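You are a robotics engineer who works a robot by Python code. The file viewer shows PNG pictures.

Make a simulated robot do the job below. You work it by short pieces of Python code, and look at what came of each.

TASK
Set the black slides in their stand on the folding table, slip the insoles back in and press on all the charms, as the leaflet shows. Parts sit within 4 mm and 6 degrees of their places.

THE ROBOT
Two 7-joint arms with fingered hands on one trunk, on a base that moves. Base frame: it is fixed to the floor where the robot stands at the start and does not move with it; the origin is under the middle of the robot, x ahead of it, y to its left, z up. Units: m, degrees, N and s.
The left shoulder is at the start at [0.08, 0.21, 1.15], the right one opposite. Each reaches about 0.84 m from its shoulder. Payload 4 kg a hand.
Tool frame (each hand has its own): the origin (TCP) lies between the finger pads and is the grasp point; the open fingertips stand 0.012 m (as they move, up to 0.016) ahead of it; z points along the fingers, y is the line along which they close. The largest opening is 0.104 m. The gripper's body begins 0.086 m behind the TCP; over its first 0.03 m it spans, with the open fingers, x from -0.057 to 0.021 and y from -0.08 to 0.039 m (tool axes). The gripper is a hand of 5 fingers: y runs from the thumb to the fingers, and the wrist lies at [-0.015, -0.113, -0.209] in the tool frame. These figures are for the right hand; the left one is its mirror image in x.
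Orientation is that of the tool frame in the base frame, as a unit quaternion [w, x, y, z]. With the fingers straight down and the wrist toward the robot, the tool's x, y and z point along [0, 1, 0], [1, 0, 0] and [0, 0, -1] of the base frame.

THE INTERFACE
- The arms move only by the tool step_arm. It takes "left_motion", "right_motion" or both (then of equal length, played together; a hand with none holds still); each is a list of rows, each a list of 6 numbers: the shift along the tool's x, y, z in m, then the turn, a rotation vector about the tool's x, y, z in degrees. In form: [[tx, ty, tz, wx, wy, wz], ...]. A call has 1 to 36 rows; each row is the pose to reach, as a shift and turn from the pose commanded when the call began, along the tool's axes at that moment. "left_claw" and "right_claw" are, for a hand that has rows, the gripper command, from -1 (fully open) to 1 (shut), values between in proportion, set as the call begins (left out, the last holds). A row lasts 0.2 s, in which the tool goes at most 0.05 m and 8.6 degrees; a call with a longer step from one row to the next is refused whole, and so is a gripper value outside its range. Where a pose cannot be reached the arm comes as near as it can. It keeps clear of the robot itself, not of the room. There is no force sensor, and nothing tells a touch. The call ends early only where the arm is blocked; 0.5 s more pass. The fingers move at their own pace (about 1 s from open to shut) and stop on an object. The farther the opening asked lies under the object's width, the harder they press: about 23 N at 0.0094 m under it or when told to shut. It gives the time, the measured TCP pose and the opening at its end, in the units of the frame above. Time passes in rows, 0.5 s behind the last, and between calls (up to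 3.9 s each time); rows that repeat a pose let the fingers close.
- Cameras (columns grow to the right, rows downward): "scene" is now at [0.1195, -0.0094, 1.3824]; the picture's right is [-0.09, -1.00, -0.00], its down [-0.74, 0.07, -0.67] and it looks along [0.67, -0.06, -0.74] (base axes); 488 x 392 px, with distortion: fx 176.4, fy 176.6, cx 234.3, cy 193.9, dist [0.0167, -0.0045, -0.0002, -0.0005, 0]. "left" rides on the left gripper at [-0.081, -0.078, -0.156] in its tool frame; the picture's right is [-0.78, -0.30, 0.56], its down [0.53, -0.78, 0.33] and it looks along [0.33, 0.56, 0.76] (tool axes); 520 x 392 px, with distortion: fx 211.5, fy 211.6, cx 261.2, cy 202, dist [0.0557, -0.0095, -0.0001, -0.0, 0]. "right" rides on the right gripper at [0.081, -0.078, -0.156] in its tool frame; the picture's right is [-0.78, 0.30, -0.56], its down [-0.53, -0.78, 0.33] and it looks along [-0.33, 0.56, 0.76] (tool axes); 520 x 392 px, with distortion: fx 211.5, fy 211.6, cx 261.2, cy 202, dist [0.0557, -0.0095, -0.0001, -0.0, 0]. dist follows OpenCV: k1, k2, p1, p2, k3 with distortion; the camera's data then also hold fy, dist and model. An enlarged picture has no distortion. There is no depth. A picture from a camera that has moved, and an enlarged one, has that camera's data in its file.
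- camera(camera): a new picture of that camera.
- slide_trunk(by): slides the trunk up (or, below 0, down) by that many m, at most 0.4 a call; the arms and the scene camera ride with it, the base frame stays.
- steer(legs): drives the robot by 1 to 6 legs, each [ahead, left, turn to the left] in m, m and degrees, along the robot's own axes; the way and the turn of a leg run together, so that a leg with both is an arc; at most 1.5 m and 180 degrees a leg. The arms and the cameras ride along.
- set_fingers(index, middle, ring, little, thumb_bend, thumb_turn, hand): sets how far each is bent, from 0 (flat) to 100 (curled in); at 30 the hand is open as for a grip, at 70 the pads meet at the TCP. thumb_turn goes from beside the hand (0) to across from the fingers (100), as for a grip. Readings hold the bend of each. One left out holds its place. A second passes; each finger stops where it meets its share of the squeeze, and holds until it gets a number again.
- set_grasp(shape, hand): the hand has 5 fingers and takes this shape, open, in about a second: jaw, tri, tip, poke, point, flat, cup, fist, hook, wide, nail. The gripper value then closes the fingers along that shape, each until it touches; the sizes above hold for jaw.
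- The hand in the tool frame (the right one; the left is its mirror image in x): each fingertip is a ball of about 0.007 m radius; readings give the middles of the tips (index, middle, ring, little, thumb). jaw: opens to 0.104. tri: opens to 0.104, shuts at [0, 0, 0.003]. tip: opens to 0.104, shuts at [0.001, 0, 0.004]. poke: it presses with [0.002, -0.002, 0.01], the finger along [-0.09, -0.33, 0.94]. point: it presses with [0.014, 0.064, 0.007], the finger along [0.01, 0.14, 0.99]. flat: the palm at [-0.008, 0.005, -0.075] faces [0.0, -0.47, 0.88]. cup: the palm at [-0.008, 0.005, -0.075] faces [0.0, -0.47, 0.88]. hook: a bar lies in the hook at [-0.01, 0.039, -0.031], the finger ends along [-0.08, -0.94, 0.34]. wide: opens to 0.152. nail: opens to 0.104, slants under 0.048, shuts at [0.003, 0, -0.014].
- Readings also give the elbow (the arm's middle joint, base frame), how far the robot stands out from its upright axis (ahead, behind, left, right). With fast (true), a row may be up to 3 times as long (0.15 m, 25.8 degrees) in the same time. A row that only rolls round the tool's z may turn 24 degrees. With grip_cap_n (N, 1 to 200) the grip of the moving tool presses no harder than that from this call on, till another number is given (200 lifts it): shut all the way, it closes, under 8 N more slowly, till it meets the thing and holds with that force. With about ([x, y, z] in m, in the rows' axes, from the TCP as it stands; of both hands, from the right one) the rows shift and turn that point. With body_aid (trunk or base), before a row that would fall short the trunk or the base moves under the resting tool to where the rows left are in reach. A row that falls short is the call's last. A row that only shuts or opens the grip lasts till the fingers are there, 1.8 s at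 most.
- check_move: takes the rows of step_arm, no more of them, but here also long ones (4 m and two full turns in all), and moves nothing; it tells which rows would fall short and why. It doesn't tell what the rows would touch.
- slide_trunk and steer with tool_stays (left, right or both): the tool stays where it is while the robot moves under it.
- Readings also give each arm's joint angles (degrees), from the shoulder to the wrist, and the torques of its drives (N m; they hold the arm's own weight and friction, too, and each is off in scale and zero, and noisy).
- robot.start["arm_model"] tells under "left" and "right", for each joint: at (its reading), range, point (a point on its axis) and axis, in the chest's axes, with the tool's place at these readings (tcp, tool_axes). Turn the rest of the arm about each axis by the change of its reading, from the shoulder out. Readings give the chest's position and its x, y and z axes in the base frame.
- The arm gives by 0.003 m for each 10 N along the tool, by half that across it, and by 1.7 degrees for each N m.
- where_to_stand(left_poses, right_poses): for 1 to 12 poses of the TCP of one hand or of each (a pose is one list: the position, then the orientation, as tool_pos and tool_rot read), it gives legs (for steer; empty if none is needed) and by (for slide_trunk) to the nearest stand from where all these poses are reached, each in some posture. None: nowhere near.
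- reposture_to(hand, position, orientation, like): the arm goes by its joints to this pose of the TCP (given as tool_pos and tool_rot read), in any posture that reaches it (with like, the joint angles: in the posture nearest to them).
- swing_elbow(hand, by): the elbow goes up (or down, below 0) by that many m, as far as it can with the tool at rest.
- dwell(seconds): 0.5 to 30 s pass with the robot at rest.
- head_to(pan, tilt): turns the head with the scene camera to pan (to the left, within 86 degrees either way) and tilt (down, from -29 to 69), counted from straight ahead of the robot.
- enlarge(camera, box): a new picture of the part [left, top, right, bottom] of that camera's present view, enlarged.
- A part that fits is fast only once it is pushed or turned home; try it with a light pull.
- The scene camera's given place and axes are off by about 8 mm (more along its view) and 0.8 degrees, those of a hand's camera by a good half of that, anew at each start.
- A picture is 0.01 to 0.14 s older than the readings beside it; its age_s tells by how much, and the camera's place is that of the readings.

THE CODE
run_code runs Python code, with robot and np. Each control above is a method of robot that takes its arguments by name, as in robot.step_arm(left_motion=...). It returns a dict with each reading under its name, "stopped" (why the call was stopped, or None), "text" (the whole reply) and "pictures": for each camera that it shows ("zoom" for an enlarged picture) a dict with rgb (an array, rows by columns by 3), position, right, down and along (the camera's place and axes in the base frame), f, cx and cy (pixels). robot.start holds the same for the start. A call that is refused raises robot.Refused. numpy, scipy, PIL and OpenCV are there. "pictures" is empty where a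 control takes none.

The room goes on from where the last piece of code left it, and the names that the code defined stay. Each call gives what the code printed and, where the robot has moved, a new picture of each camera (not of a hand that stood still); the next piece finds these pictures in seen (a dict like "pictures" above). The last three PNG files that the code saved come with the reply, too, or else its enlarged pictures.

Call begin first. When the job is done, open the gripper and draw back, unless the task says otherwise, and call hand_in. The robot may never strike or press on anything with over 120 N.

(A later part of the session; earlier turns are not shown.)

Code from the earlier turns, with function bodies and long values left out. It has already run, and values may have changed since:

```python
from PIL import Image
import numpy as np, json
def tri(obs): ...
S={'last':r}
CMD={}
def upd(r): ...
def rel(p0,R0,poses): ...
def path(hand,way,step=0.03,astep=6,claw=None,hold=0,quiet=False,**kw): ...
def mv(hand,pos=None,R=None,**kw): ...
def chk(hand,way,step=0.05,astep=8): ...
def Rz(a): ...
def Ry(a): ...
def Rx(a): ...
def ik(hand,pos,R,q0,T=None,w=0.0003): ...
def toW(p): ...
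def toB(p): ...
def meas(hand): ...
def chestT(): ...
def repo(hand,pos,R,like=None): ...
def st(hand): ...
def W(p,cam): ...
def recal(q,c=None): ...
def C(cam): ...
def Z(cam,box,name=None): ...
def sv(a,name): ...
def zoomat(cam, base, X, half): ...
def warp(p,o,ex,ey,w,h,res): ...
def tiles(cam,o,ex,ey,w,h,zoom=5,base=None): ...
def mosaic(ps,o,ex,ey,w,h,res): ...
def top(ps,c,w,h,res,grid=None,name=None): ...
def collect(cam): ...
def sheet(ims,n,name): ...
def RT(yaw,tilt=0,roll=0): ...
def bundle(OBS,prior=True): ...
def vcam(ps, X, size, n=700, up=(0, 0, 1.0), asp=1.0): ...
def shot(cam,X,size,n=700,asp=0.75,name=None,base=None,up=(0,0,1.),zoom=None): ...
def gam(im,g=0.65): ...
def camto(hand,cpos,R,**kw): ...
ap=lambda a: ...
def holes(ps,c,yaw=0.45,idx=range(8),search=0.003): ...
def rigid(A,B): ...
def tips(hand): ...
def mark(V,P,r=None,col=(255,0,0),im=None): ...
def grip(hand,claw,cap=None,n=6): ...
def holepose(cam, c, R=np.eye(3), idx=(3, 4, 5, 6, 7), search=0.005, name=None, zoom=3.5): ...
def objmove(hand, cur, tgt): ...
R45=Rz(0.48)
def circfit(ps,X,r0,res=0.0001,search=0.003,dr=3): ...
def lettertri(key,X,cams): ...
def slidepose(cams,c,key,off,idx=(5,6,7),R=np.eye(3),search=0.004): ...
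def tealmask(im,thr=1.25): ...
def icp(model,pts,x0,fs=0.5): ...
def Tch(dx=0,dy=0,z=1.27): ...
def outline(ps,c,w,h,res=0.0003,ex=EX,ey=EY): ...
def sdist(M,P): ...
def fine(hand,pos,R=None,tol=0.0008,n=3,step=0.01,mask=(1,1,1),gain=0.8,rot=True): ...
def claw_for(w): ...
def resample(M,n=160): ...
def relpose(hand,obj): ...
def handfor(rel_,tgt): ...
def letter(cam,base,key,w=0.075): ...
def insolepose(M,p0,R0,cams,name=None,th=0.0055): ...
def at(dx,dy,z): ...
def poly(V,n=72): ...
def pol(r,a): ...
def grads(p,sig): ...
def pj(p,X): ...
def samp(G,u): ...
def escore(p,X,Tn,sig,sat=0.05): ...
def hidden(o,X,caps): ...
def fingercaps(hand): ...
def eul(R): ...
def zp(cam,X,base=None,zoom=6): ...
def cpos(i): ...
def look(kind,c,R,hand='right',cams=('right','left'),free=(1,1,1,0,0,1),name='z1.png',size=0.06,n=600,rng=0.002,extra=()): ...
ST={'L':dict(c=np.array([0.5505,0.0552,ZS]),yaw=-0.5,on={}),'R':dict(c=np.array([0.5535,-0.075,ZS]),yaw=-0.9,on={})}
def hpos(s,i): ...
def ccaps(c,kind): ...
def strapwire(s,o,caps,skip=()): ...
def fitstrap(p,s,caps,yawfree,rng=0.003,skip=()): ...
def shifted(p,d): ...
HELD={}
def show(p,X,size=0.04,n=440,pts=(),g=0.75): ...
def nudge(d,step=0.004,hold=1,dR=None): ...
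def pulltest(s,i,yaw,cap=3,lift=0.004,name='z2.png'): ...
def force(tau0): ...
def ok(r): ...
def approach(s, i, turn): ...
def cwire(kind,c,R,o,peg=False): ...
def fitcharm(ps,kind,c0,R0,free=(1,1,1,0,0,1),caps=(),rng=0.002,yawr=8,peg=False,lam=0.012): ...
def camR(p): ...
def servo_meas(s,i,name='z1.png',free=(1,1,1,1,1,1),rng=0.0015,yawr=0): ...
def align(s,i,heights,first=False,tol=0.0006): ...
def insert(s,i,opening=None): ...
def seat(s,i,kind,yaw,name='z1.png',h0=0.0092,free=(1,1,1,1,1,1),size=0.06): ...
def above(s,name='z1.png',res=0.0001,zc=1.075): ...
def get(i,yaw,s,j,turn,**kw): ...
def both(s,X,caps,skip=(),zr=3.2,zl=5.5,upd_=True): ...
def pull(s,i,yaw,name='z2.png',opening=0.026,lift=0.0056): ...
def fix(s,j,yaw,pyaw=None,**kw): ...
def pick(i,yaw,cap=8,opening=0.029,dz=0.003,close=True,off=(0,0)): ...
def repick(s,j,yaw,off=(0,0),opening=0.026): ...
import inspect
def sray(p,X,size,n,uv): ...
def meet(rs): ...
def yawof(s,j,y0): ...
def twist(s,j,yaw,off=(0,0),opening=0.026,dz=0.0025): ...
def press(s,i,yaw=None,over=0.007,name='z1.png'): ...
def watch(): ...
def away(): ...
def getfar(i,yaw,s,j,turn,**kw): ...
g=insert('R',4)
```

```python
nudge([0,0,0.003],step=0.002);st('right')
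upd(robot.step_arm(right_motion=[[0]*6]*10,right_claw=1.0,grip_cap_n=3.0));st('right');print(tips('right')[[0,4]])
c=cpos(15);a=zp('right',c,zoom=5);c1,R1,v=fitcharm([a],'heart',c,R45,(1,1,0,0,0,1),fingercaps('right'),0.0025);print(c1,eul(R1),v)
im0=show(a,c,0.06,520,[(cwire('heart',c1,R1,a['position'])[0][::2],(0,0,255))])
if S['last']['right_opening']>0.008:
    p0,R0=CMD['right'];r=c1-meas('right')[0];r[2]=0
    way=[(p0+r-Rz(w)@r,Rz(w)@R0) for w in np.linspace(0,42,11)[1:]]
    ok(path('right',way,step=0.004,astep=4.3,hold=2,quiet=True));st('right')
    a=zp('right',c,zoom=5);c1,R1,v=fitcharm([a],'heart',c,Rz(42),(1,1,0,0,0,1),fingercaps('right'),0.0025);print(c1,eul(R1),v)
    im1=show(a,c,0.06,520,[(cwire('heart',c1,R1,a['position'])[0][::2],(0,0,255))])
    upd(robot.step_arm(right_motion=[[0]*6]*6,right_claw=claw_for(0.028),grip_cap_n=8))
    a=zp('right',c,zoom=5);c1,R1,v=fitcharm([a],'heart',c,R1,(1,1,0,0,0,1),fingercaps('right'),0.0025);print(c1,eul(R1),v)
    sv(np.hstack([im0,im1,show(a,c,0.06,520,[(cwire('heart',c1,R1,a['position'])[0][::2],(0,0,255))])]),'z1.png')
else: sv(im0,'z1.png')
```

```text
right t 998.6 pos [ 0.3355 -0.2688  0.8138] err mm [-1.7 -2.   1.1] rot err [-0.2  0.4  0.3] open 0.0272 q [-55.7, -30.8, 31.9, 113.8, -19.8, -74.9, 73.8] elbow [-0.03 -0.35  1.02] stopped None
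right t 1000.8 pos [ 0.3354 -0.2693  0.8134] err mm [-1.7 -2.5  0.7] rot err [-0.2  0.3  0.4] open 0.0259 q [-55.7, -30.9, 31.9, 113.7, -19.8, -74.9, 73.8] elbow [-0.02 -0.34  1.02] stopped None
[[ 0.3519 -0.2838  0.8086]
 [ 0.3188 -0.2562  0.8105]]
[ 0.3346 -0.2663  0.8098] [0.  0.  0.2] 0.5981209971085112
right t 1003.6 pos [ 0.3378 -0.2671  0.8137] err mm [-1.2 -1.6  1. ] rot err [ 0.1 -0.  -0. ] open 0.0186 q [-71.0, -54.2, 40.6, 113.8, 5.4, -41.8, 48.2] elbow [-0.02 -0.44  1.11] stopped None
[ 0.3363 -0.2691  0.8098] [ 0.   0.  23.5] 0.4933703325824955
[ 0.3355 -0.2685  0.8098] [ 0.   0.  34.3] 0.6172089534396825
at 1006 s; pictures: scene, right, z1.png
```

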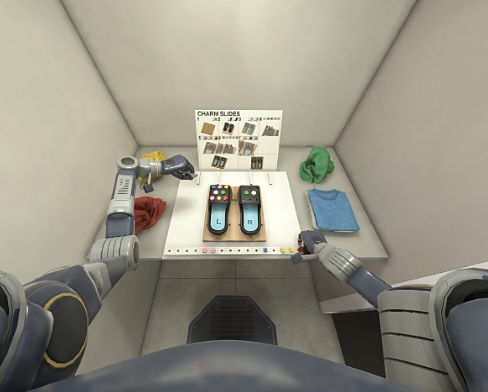

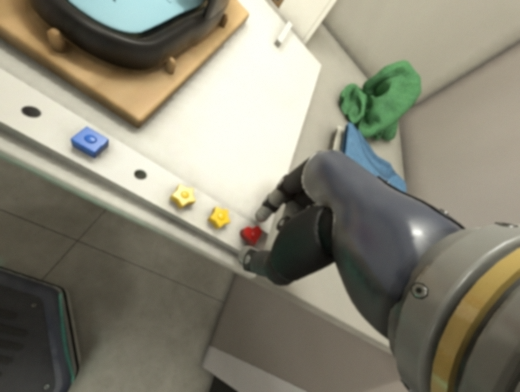

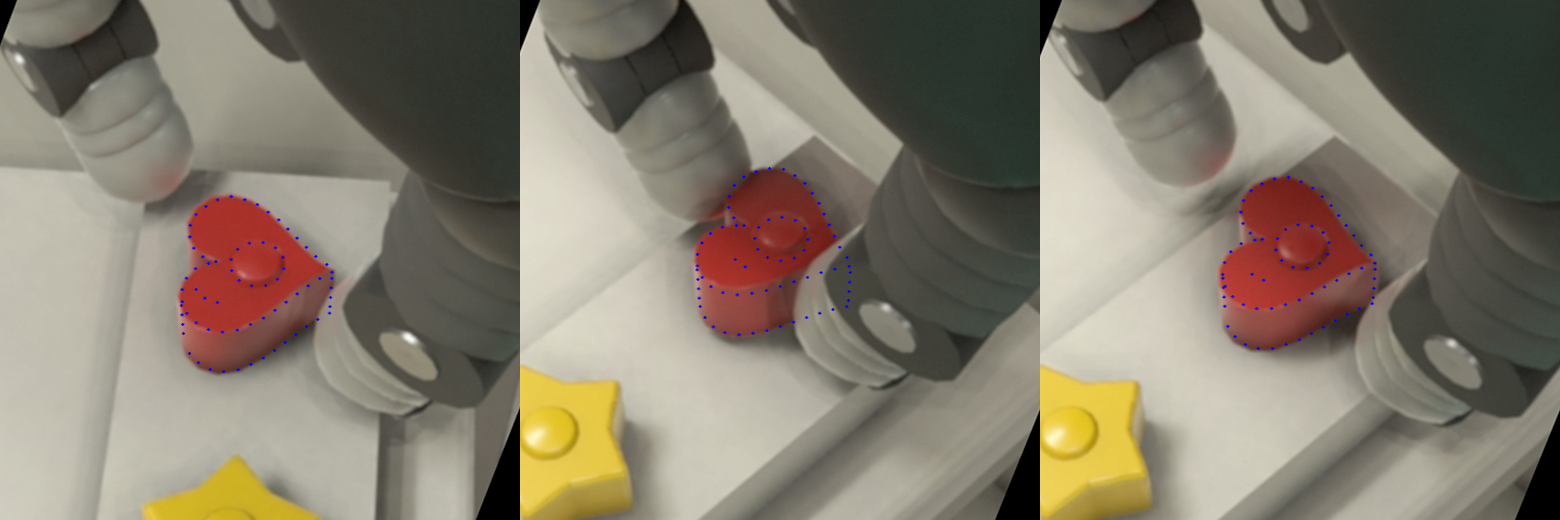

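```python
Rg=RT(-5);t=c1+Rg@[-0.0008,0.0025,0]
ok(nudge([0,0,0.004],step=0.003));ok(mv('right',CMD['right'][0],Rg,astep=3,hold=1,quiet=True))
fine('right',t+[0,0,0.006],Rg,n=2,step=0.004);
a=zp('right',c,zoom=5);c1,R1,v=fitcharm([a],'heart',c1,R1,(1,1,0,0,0,1),fingercaps('right'),0.0025);print(c1,eul(R1),v)
t=c1+Rg@[-0.0008,0.0025,0];fine('right',t+[0,0,0.0025],Rg,n=3,step=0.003,tol=0.0007)
a=zp('right',c,zoom=5);c1,R1,v=fitcharm([a],'heart',c1,R1,(1,1,0,0,0,1),fingercaps('right'),0.0025);p,Rm=meas('right');print('in tool',Rm.T@(c1-p)*1000,eul(R1),v)
im0=show(a,c,0.06,520,[(cwire('heart',c1,R1,a['position'])[0][::2],(0,0,255))])
upd(robot.step_arm(right_motion=[[0]*6]*7,right_claw=1.0,grip_cap_n=8));st('right');print(tips('right')[[0,4]])
a=zp('right',c,zoom=5);c2,R2,v=fitcharm([a],'heart',c1,R1,(1,1,0,0,0,1),fingercaps('right'),0.0025);p,Rm=meas('right');print('in tool',Rm.T@(c2-p)*1000,eul(R2),v)
sv(np.hstack([im0,show(a,c,0.06,520,[(cwire('heart',c2,R2,a['position'])[0][::2],(0,0,255))])]),'z1.png')
```

```text
right fine [ 0.3367 -0.2701  0.8148] err [-1.1 -0.7 -1. ] [0.  0.  0.2] cmd-off [ 0.1  1.4 -0.6] n 1
[ 0.3347 -0.2667  0.8098] [ 0.  0. 34.] 0.5867203477770657
right fine [ 0.3369 -0.2672  0.8125] err [-0.3  0.5  0.2] [ 0.1 -0.3  0. ] cmd-off [1.  2.6 0.7] n 2
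in tool [-0.2664 -1.8085  2.6919] [ 0.  0. 34.] 0.5834810224857802
right t 1012.5 pos [ 0.3367 -0.2672  0.8125] err mm [-1.5 -2.1 -0.5] rot err [ 0.1 -0.   0.2] open 0.0123 q [-67.9, -51.1, 39.2, 114.5, 1.1, -45.6, 51.8] elbow [-0.03 -0.43  1.09] stopped None
[[ 0.3493 -0.2668  0.8091]
 [ 0.3226 -0.2659  0.8096]]
in tool [-0.9281 -2.6473  2.6875] [ 0.   0.  35.7] 0.5429943722696976
at 1013 s; pictures: scene, right, z1.png
```

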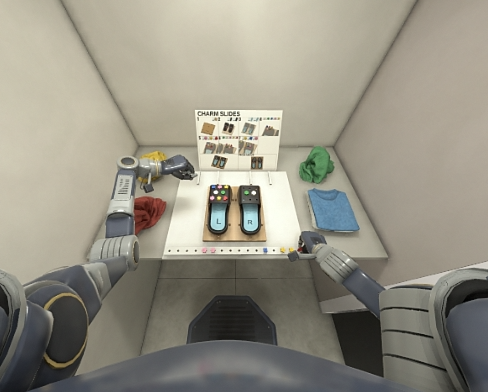

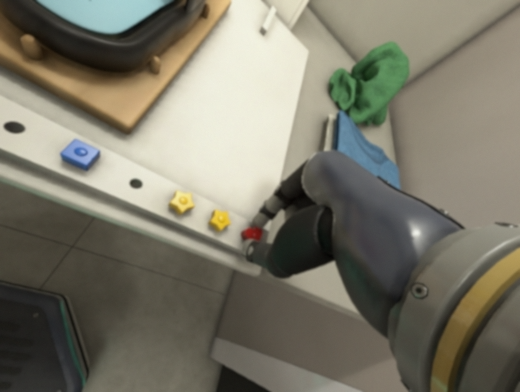

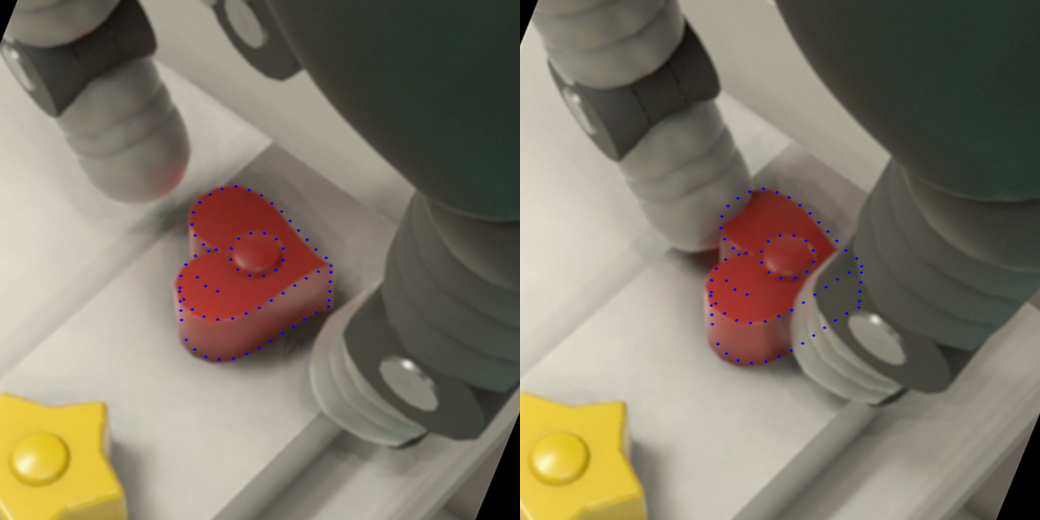

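```python
HELD.clear();HELD.update(kind='heart',p=Rm.T@(c2-p),R=Rm.T@R2,i=15)
nudge([0,0,0.004],step=0.002);print(S['last']['right_opening'])
nudge([0,0,0.008],step=0.003,hold=0);nudge([0.01,0,0.03],step=0.01);print(S['last']['right_opening'])
p,Rm=meas('right');a=zp('right',p,zoom=5)
c2,R2,v=max([fitcharm([a],'heart',p+Rm@HELD['p'],Rz(w)@Rm@HELD['R'],(1,1,0,0,0,1),fingercaps('right'),0.003,yawr=0) for w in (-10,0,10)],key=lambda x:x[2])
HELD.update(p=Rm.T@(c2-p),R=Rm.T@R2);print(HELD['p']*1000,eul(R2),v)
im=show(a,c2,0.06,520,[(cwire('heart',c2,R2,a['position'])[0][::2],(0,0,255))]);sv(im,'z0.png')
if v>0.45:
    ok(path('right',[(np.array([0.38,-0.22,0.915]),CMD['right'][1]),(np.array([0.50,-0.13,0.925]),CMD['right'][1])],step=0.02,hold=0,quiet=True));st('right')
    print(approach('R',2,90));st('right');print(S['last']['stands out'])
```

```text
0.0119
0.0119
[-0.9774 -2.9477  2.6861] [ 0.   0.  33.3] 0.634302468294606
right t 1020.2 pos [ 0.4988 -0.1306  0.9255] err mm [-1.2 -0.6  0.5] rot err [ 0.1 -0.   0.2] open 0.0119 q [-49.2, 19.0, 42.8, 103.7, -18.2, -80.0, 5.6] elbow [ 0.12 -0.13  0.98] stopped None
   strap R [ 0.5535 -0.0751] yaw -1.09 shift R [-0.4 -0.9 -0.7] 0.77 334 L [-0.7  0.5 -0.5] 0.84 354
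   held heart tip-hole mm [-2.   0.2 15.5] rpy [ 0.6 -0.2 89.9] score 0.62 in cam [ -5.5  30.7 193.6]
   strap R [ 0.5537 -0.0747] yaw -1.11 shift R [1.5 0.5 0.4] 0.77 316 L [-1.  -0.1 -0.6] 0.83 354
   held heart tip-hole mm [-0.7 -0.1  5.6] rpy [-0.3 -1.5 84.3] score 0.61 in cam [ -5.9  30.2 192.6]
   strap R [ 0.554  -0.0747] yaw -1.14 shift R [ 1.8 -0.   0.3] 0.77 312 L [-1.1 -0.5 -0.7] 0.82 354
   held heart tip-hole mm [0.5 0.9 1.7] rpy [ 1.  -0.6 86.3] score 0.62 in cam [ -5.8  30.3 193. ]
   strap R [ 0.5537 -0.075 ] yaw -1.11 shift R [ 0.1 -0.5 -0.2] 0.78 322 L [-0.9  0.2 -0.6] 0.83 354
   held heart tip-hole mm [0.1 0.1 2.4] rpy [-0.2 -0.  86.4] score 0.61 in cam [ -5.7  30.4 193. ]
   strap R [ 0.5534 -0.0749] yaw -1.12 shift R [-0.5  0.   0.4] 0.78 328 L [-0.6  0.1 -0.6] 0.83 354
   held heart tip-hole mm [-0.2  0.   2. ] rpy [ 0.3 -1.2 86.3] score 0.61 in cam [ -5.9  30.6 193.6]
True
right t 1026.7 pos [ 0.585  -0.101   0.8955] err mm [-1.7 -0.2 -0. ] rot err [ 0.2  0.2 -0. ] open 0.0119 q [-21.3, 41.3, 37.4, 66.5, 10.4, -85.5, -65.8] elbow [ 0.25 -0.13  1.03] stopped None
[0.659, 0.27, 0.418, 0.293]
at 1027 s; pictures: scene, right, z0.png, z1.png
```

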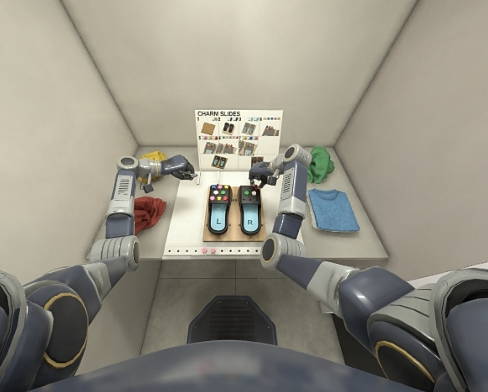

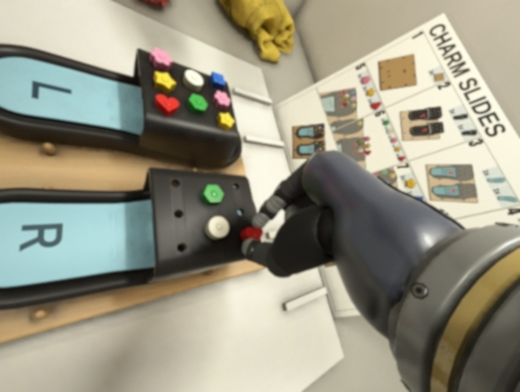

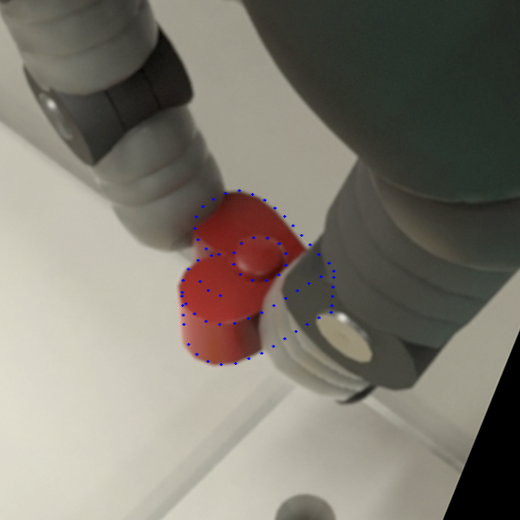

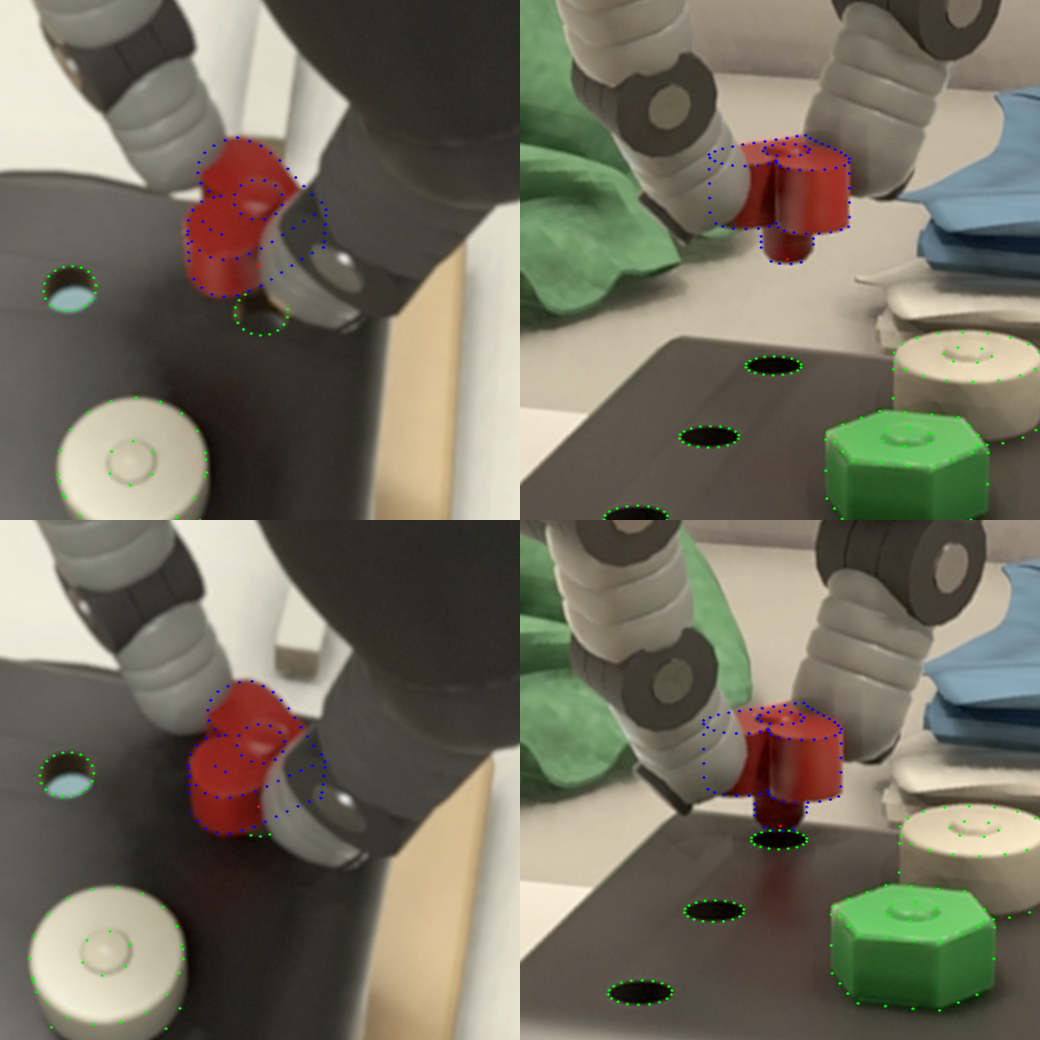

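```python
print(insert('R',2,opening=0.025))
```

```text
strap R [ 0.5534 -0.0751] yaw -1.12 shift R [ 0.8 -0.  -0.5] 0.79 305 L [-0.6  0.  -0.7] 0.80 331
   held heart tip-hole mm [ 0.1  0.4 -4.2] rpy [ 1.4 -0.9 87.8] score 0.60 in cam [ -5.6  30.5 192.9]
   strap R [ 0.5533 -0.075 ] yaw -1.06 shift R [-0.1 -0.   0.4] 0.80 323 L [-0.5  0.  -0.7] 0.84 318
   SEAT R 2 heart top-hole mm [ 0.04 -0.15  8.71] rpy [-0.3  0.1 90.8] yaw error 1.9 score 0.67
True
at 1032 s; pictures: scene, right, z2.png, z1.png
```

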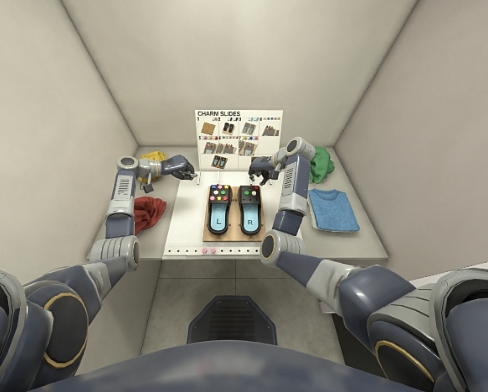

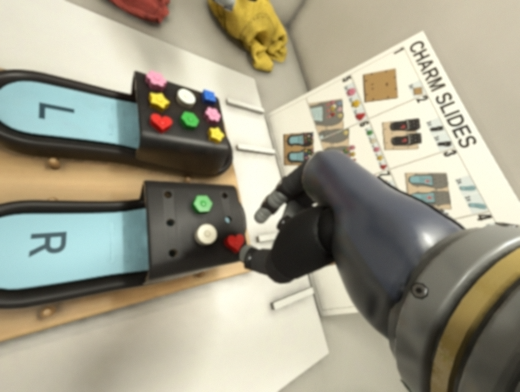

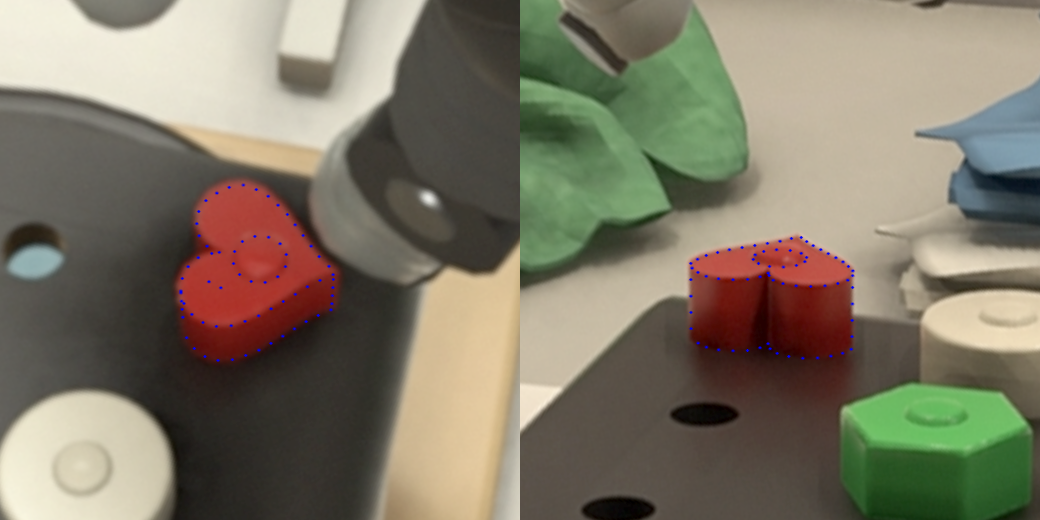

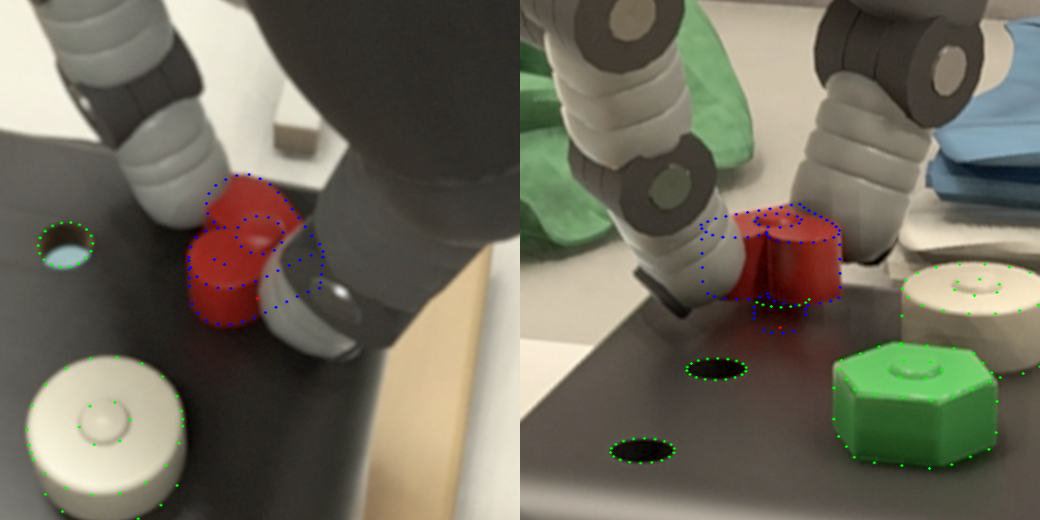

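```python
src=inspect.getsource(pull).replace("lift=0.0056):","lift=0.005,off=(0,0)):").replace("Rg=RT(yaw)\n","Rg=RT(yaw);tt=c+Rg@[off[0],off[1],0]\n").replace("mv('right',c+[0,0,0.028]","mv('right',tt+[0,0,0.028]").replace("fine('right',c+[0,0,0.012]","fine('right',tt+[0,0,0.012]")
assert src.count('tt+')==2
exec(src)
print(fix('R',2,45,20,opening=0.027,off=(-0.0005,0.003)))
```

```text
right fine [ 0.5826 -0.1051  0.8996] err [0.7 0.9 0.9] [ 0.1  0.1 -0.1] cmd-off [2.4 0.7 0. ] n 1
   PRESS force [  0.3   0.7 -12.2] give mm [-0.8 -0.   8.9] tip [0.0017, 0.0001, 0.0028]
right fine [ 0.5865 -0.0996  0.8972] err [1.2 2.2 0.5] [ 0.2 -0.1  0.2] cmd-off [2.7 1.9 0.3] n 1
   strap R [ 0.5543 -0.0747] yaw -1.10 shift R [1.4 0.1 2.4] 0.78 273 L [0.6 0.8 0.1] 0.79 318
   PULL opening 0.0108 0.0102 hand up 1.2 gap mm 0.5 slide lifted 0.1 score 0.58 FAST
   strap R [ 0.5541 -0.0749] yaw -0.92 shift R [1.2 0.1 0.4] 0.78 310 L [ 1.   0.8 -1.7] 0.83 318
   SEAT R 2 heart top-hole mm [-0.31  0.17  8.89] rpy [-0.2 -0.3 89.8] yaw error 0.7 score 0.65
True
at 1058 s; pictures: scene, right, z3.png
```

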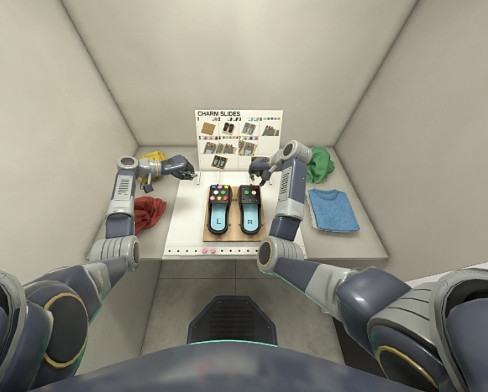

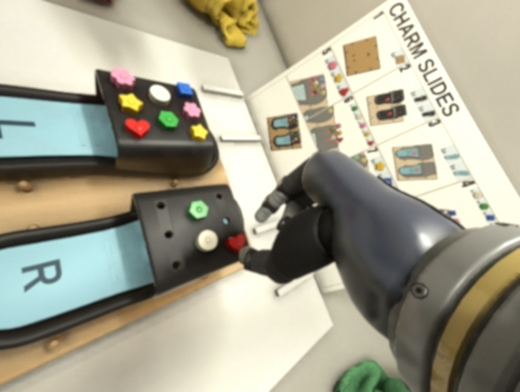

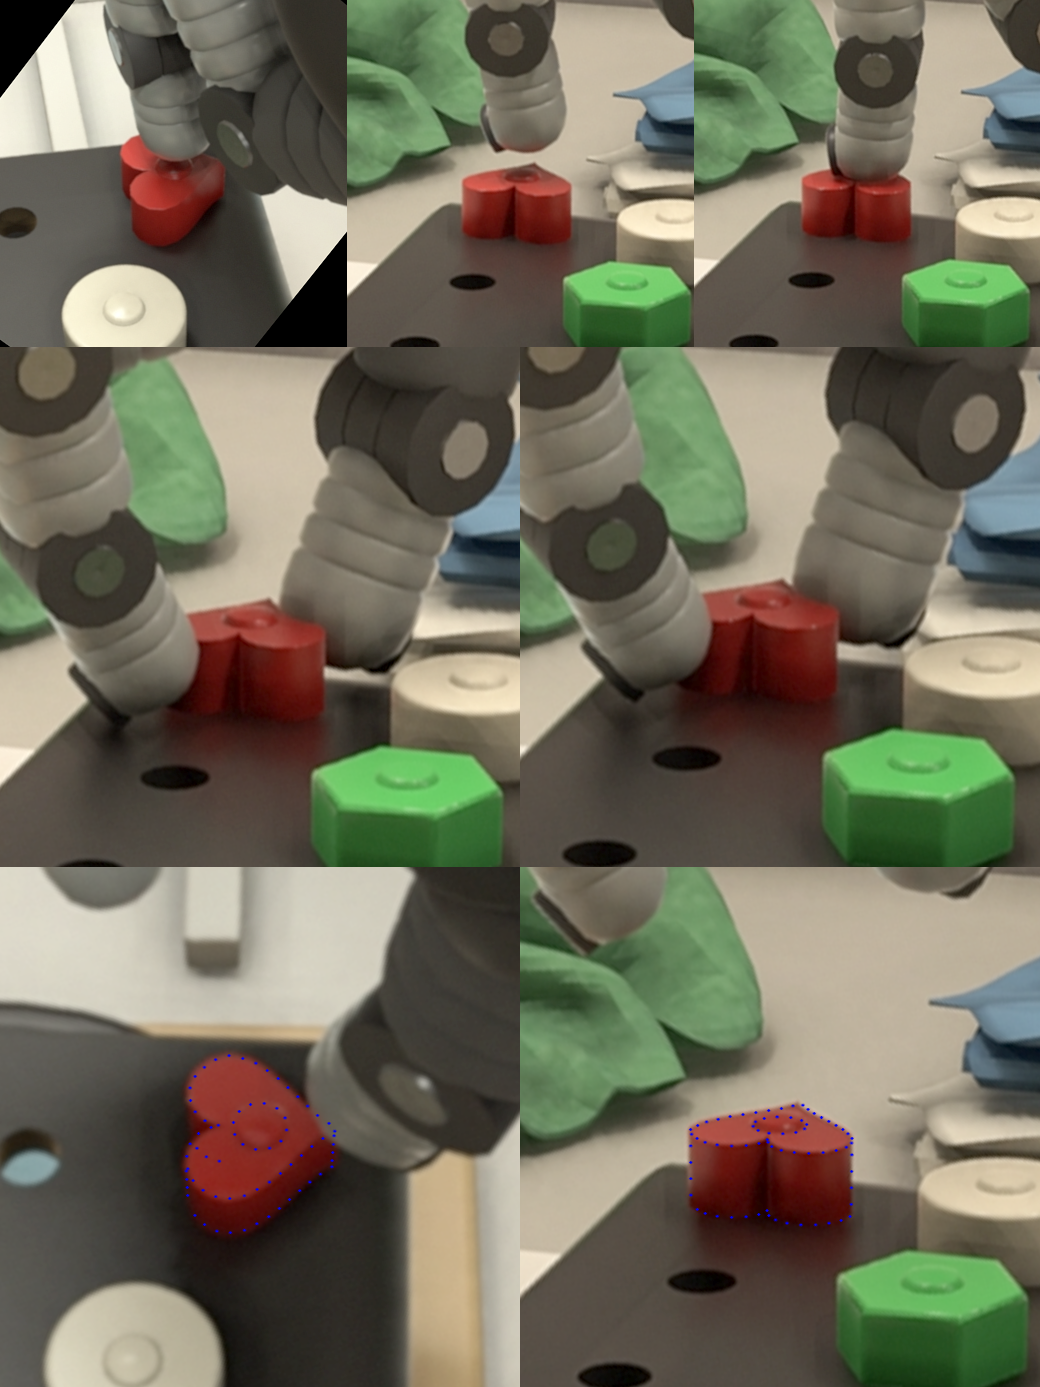

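```python
print(get(14,0,'R',1,18,off=(0.0033,0.001)))
```

```text
right fine [ 0.3341 -0.2332  0.8309] err [ 0.1 -0.2  1.1] [-0.  -0.2  0.2] cmd-off [1.9 1.6 0.1] n 0
   seen [ 0.3341 -0.2326  0.8098] [0.  0.  0.1] 0.64
right fine [ 0.3359 -0.2311  0.8147] err [ 0.8 -1.6 -1.1] [-0.  -0.2  0.2] cmd-off [ 1.9  1.8 -1. ] n 0
right fine [ 0.3354 -0.2285  0.8126] err [ 0.4  1.  -0.2] [ 0.   0.  -0.2] cmd-off [1.8 1.5 0.2] n 2
   at grip: in tool mm [-1.2 -0.2  2.8] [ 0.   0.  -0.4] 0.61
   picked star opening 0.0115 in tool [-2.  -0.7  2.5] [0.  0.  0.9] 0.65
   strap R [ 0.5546 -0.0749] yaw -0.72 shift R [ 1.2 -0.1 -0.5] 0.73 288 L [ 0.5  0.7 -1.7] 0.76 353
   held star tip-hole mm [-3.7 -1.5 16.1] rpy [ 1.8  0.6 17.6] score 0.60 in cam [ -3.3  30.  195.3]
   strap R [ 0.5548 -0.0753] yaw -0.71 shift R [ 0.5 -0.6  0.1] 0.76 258 L [ 0.2  1.3 -1.6] 0.77 304
   held star tip-hole mm [-1.2  1.   6.1] rpy [ 0.4  1.8 13.7] score 0.61 in cam [ -4.2  29.9 194.7]
   strap R [ 0.555  -0.0752] yaw -0.73 shift R [ 0.4  0.1 -0.3] 0.77 254 L [ 0.1  1.  -1.7] 0.78 305
   held star tip-hole mm [ 0.7 -0.6  1.6] rpy [ 0.1  1.7 17.7] score 0.61 in cam [ -4.2  29.7 195.4]
   strap R [ 0.5549 -0.0753] yaw -0.73 shift R [ 0.6 -0.6 -1.6] 0.75 259 L [ 0.1  0.9 -1.7] 0.76 320
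   held star tip-hole mm [-0.5  0.4  1.3] rpy [ 0.2  2.  18.4] score 0.58 in cam [ -4.1  29.7 195. ]
   strap R [ 0.5552 -0.0755] yaw -0.74 shift R [ 0.8 -0.3  0.2] 0.77 255 L [-0.2  1.4 -1.6] 0.78 319
   held star tip-hole mm [ 0.5 -0.3  2.1] rpy [ 0.1  1.6 17.4] score 0.62 in cam [ -4.2  29.7 195.2]
True
at 1078 s; pictures: scene, right, z1.png, z0.png
```

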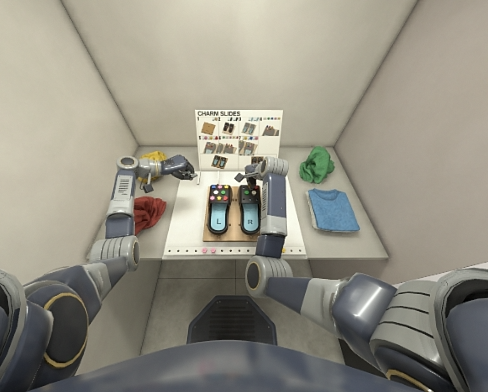

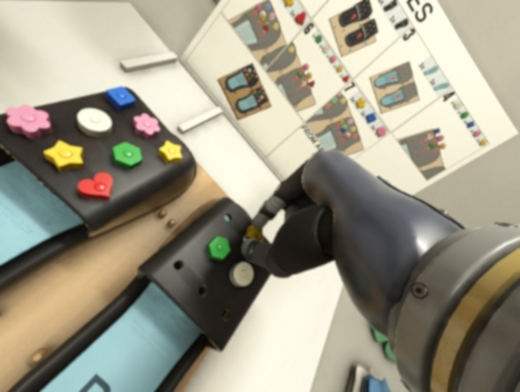

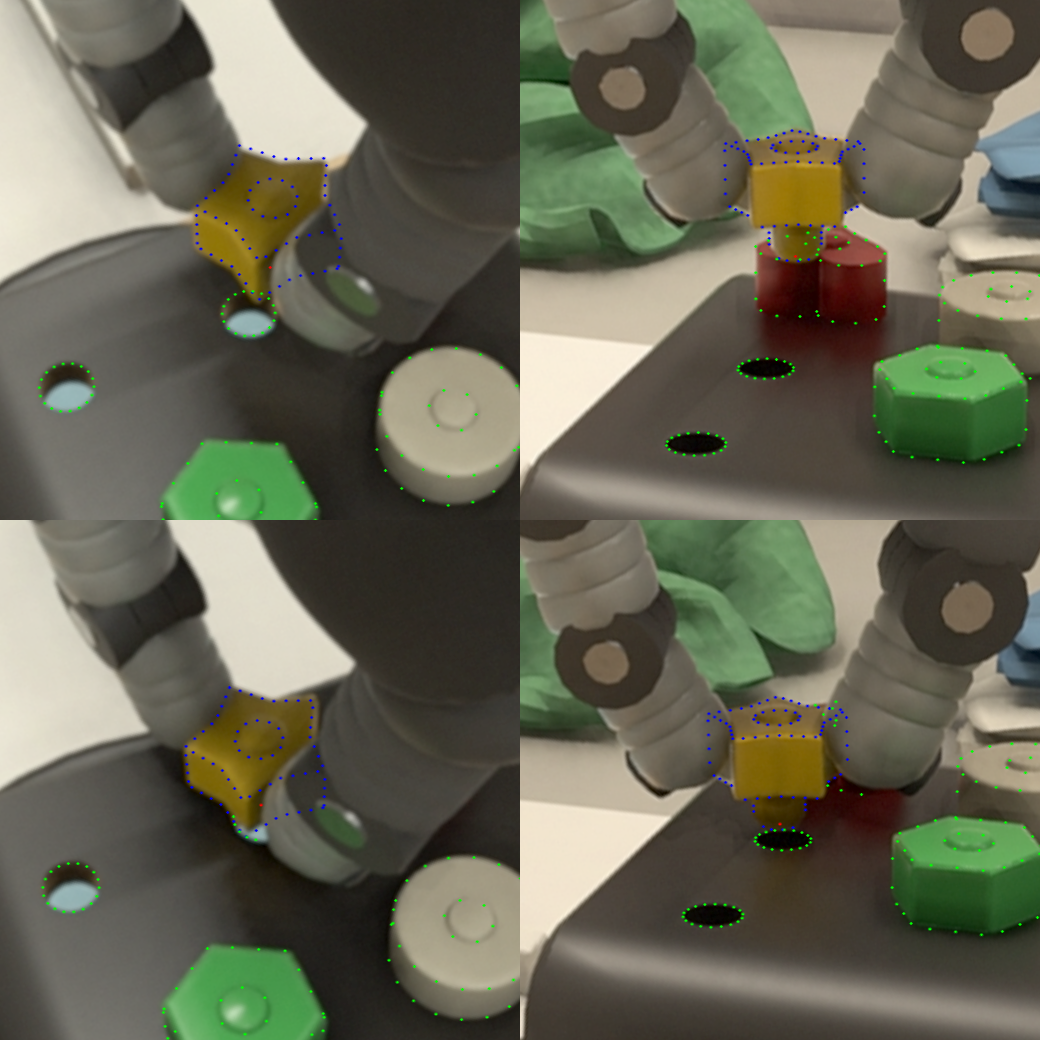

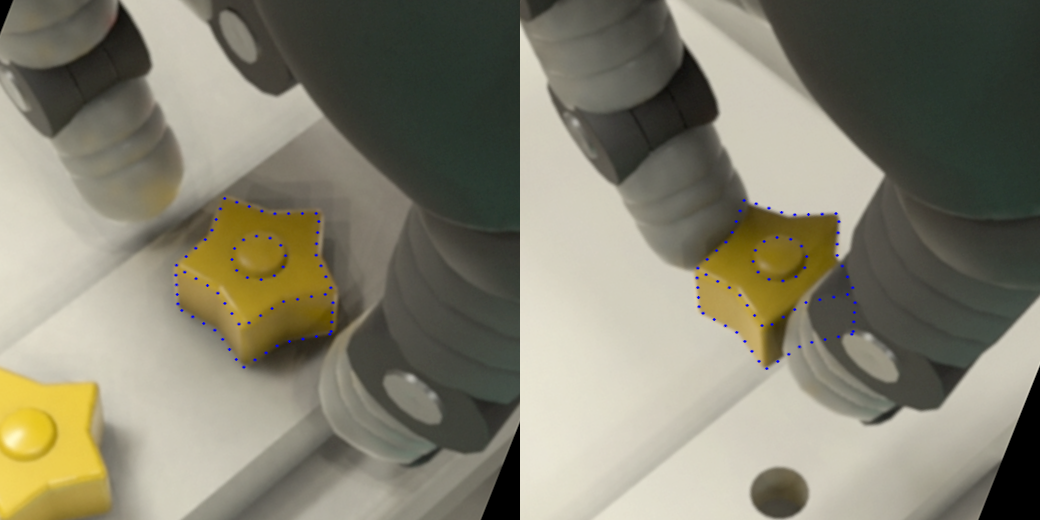

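```python
print(insert('R',1,opening=0.0205))
```

```text
strap R [ 0.5552 -0.0752] yaw -0.82 shift R [ 0.5  0.3 -0.5] 0.76 242 L [-0.1  0.9 -1.7] 0.79 309
   held star tip-hole mm [-0.4  0.5 -4.5] rpy [-1.3  1.9 17.6] score 0.58 in cam [ -4.2  29.8 195. ]
   strap R [ 0.5552 -0.0751] yaw -0.96 shift R [-0.2  0.3  0.2] 0.73 267 L [-0.1  0.4 -1.8] 0.80 346
   SEAT R 1 star top-hole mm [-0.18  0.3   8.82] rpy [-1.1 -0.8 19.8] yaw error 2.8 score 0.69
True
at 1083 s; pictures: scene, right, z2.png, z1.png
```

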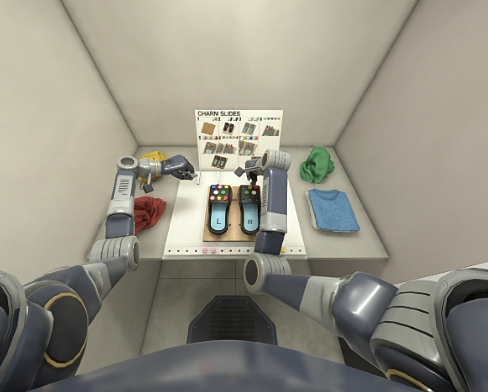

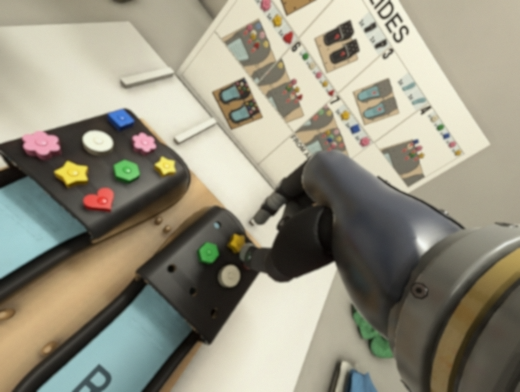

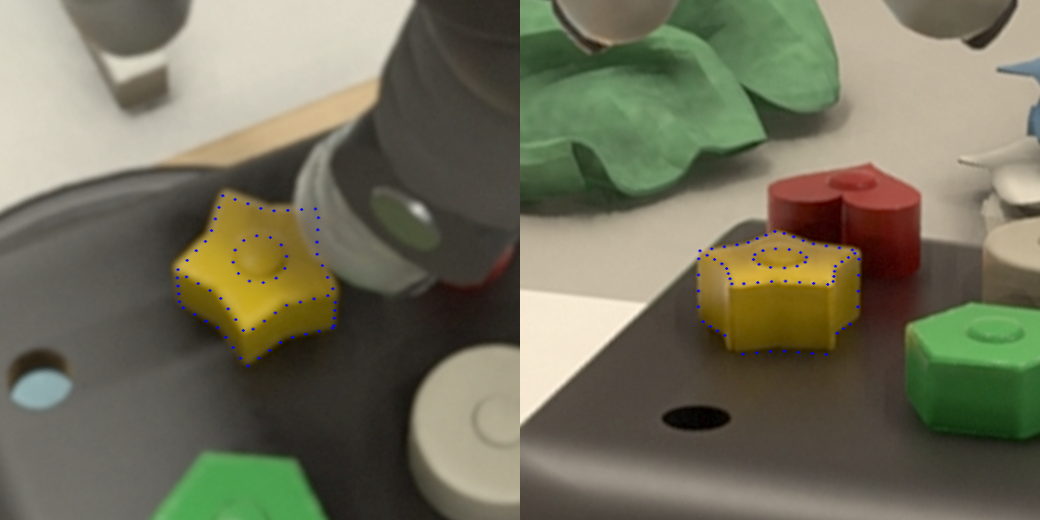

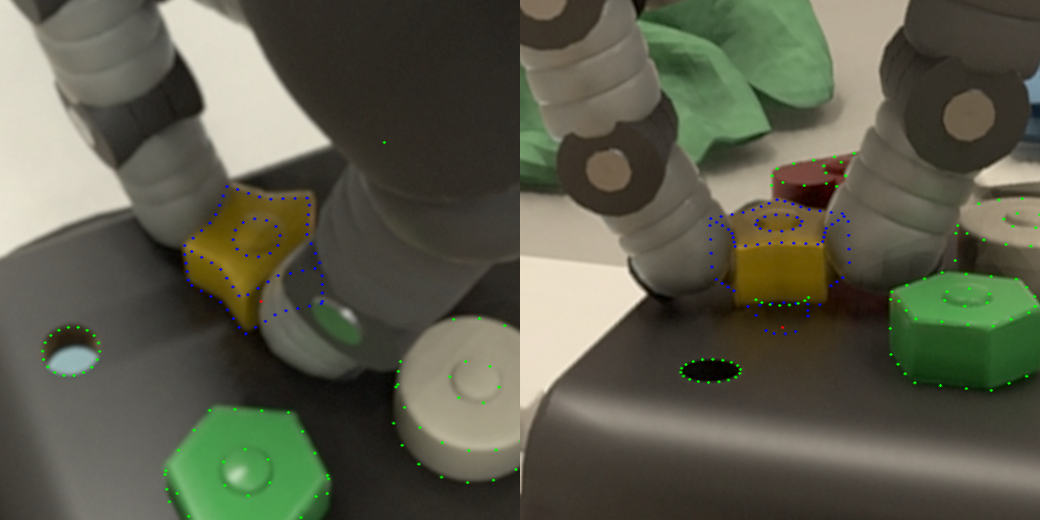

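```python
above('R')
```

```text
strap [ 0.5551 -0.0739  0.876 ] yaw -1.07 [-0.1082  1.1423  0.793 ] 0.7252868883269187
   1 star off mm [0.1 0.1] yaw error 1.9 0.80
   2 heart off mm [ 0.2 -0.1] yaw error 1.9 0.77
   3 hex off mm [ 0.1 -0. ] yaw error 0.7 0.74
   4 disc off mm [-0.1 -0. ] yaw error 15.0 0.81
at 1085 s; pictures: scene, right, z1.png
```

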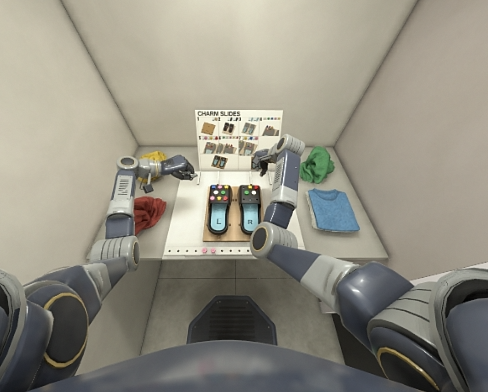

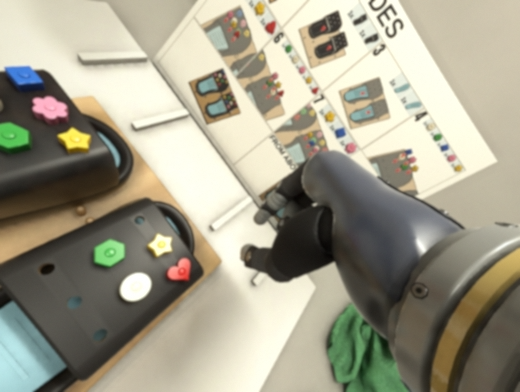

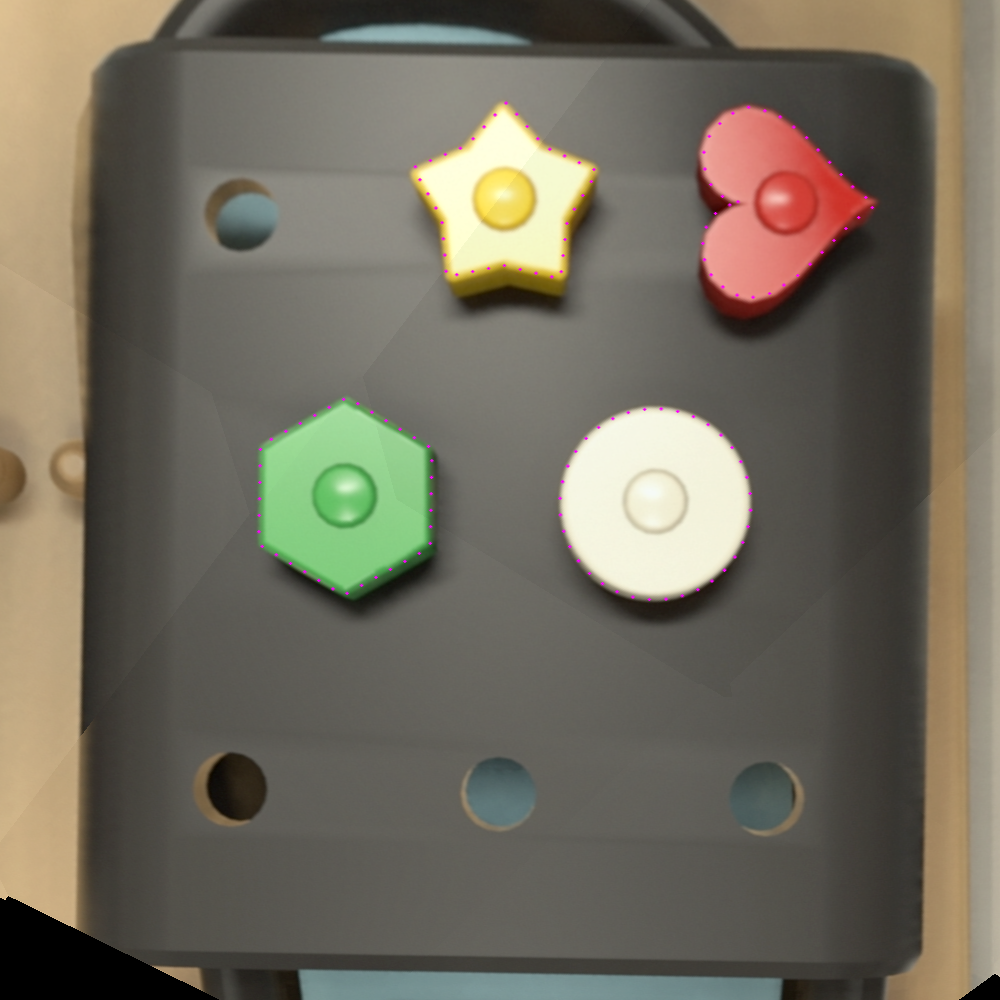

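```python
ST['R']['on'][4]['goal']=0
mv('right',np.r_[CMD['right'][0][:2],0.94],quiet=True)
mv('right',hpos('R',1)+[0,0,0.055],RT(15),quiet=True)
print(fix('R',1,16,10,opening=0.023,off=(0.003,0.001)))
```

```text
right fine [ 0.583  -0.0754  0.898 ] err [-0.8  1.4 -0.7] [-0.1  0.1  0.2] cmd-off [ 1.5  0.5 -1.9] n 1
   PRESS force [  3.6   1.2 -16.9] give mm [-1.7 -0.5 10.4] tip [0.0024, -0.0001, 0.0018]
right fine [ 0.5837 -0.0695  0.8969] err [-1.5  1.8  0.1] [-0.2  0.2 -0.1] cmd-off [ 1.8  1.8 -0.5] n 1
   strap R [ 0.5556 -0.074 ] yaw -0.81 shift R [1.4 0.3 1. ] 0.74 239 L [-0.3 -1.2  1.6] 0.79 298
   PULL opening 0.0072 0.0071 hand up 2.3 gap mm 0.2 slide lifted 1.6 score 0.54 FAST
   strap R [ 0.555  -0.0745] yaw -0.73 shift R [ 0.3 -0.7  0.7] 0.73 256 L [-0.8 -0.4  0.5] 0.79 346
   SEAT R 1 star top-hole mm [-0.18  0.25  8.93] rpy [-1.1 -0.1 19.2] yaw error 1.9 score 0.69
True
at 1112 s; pictures: scene, right, z3.png
```

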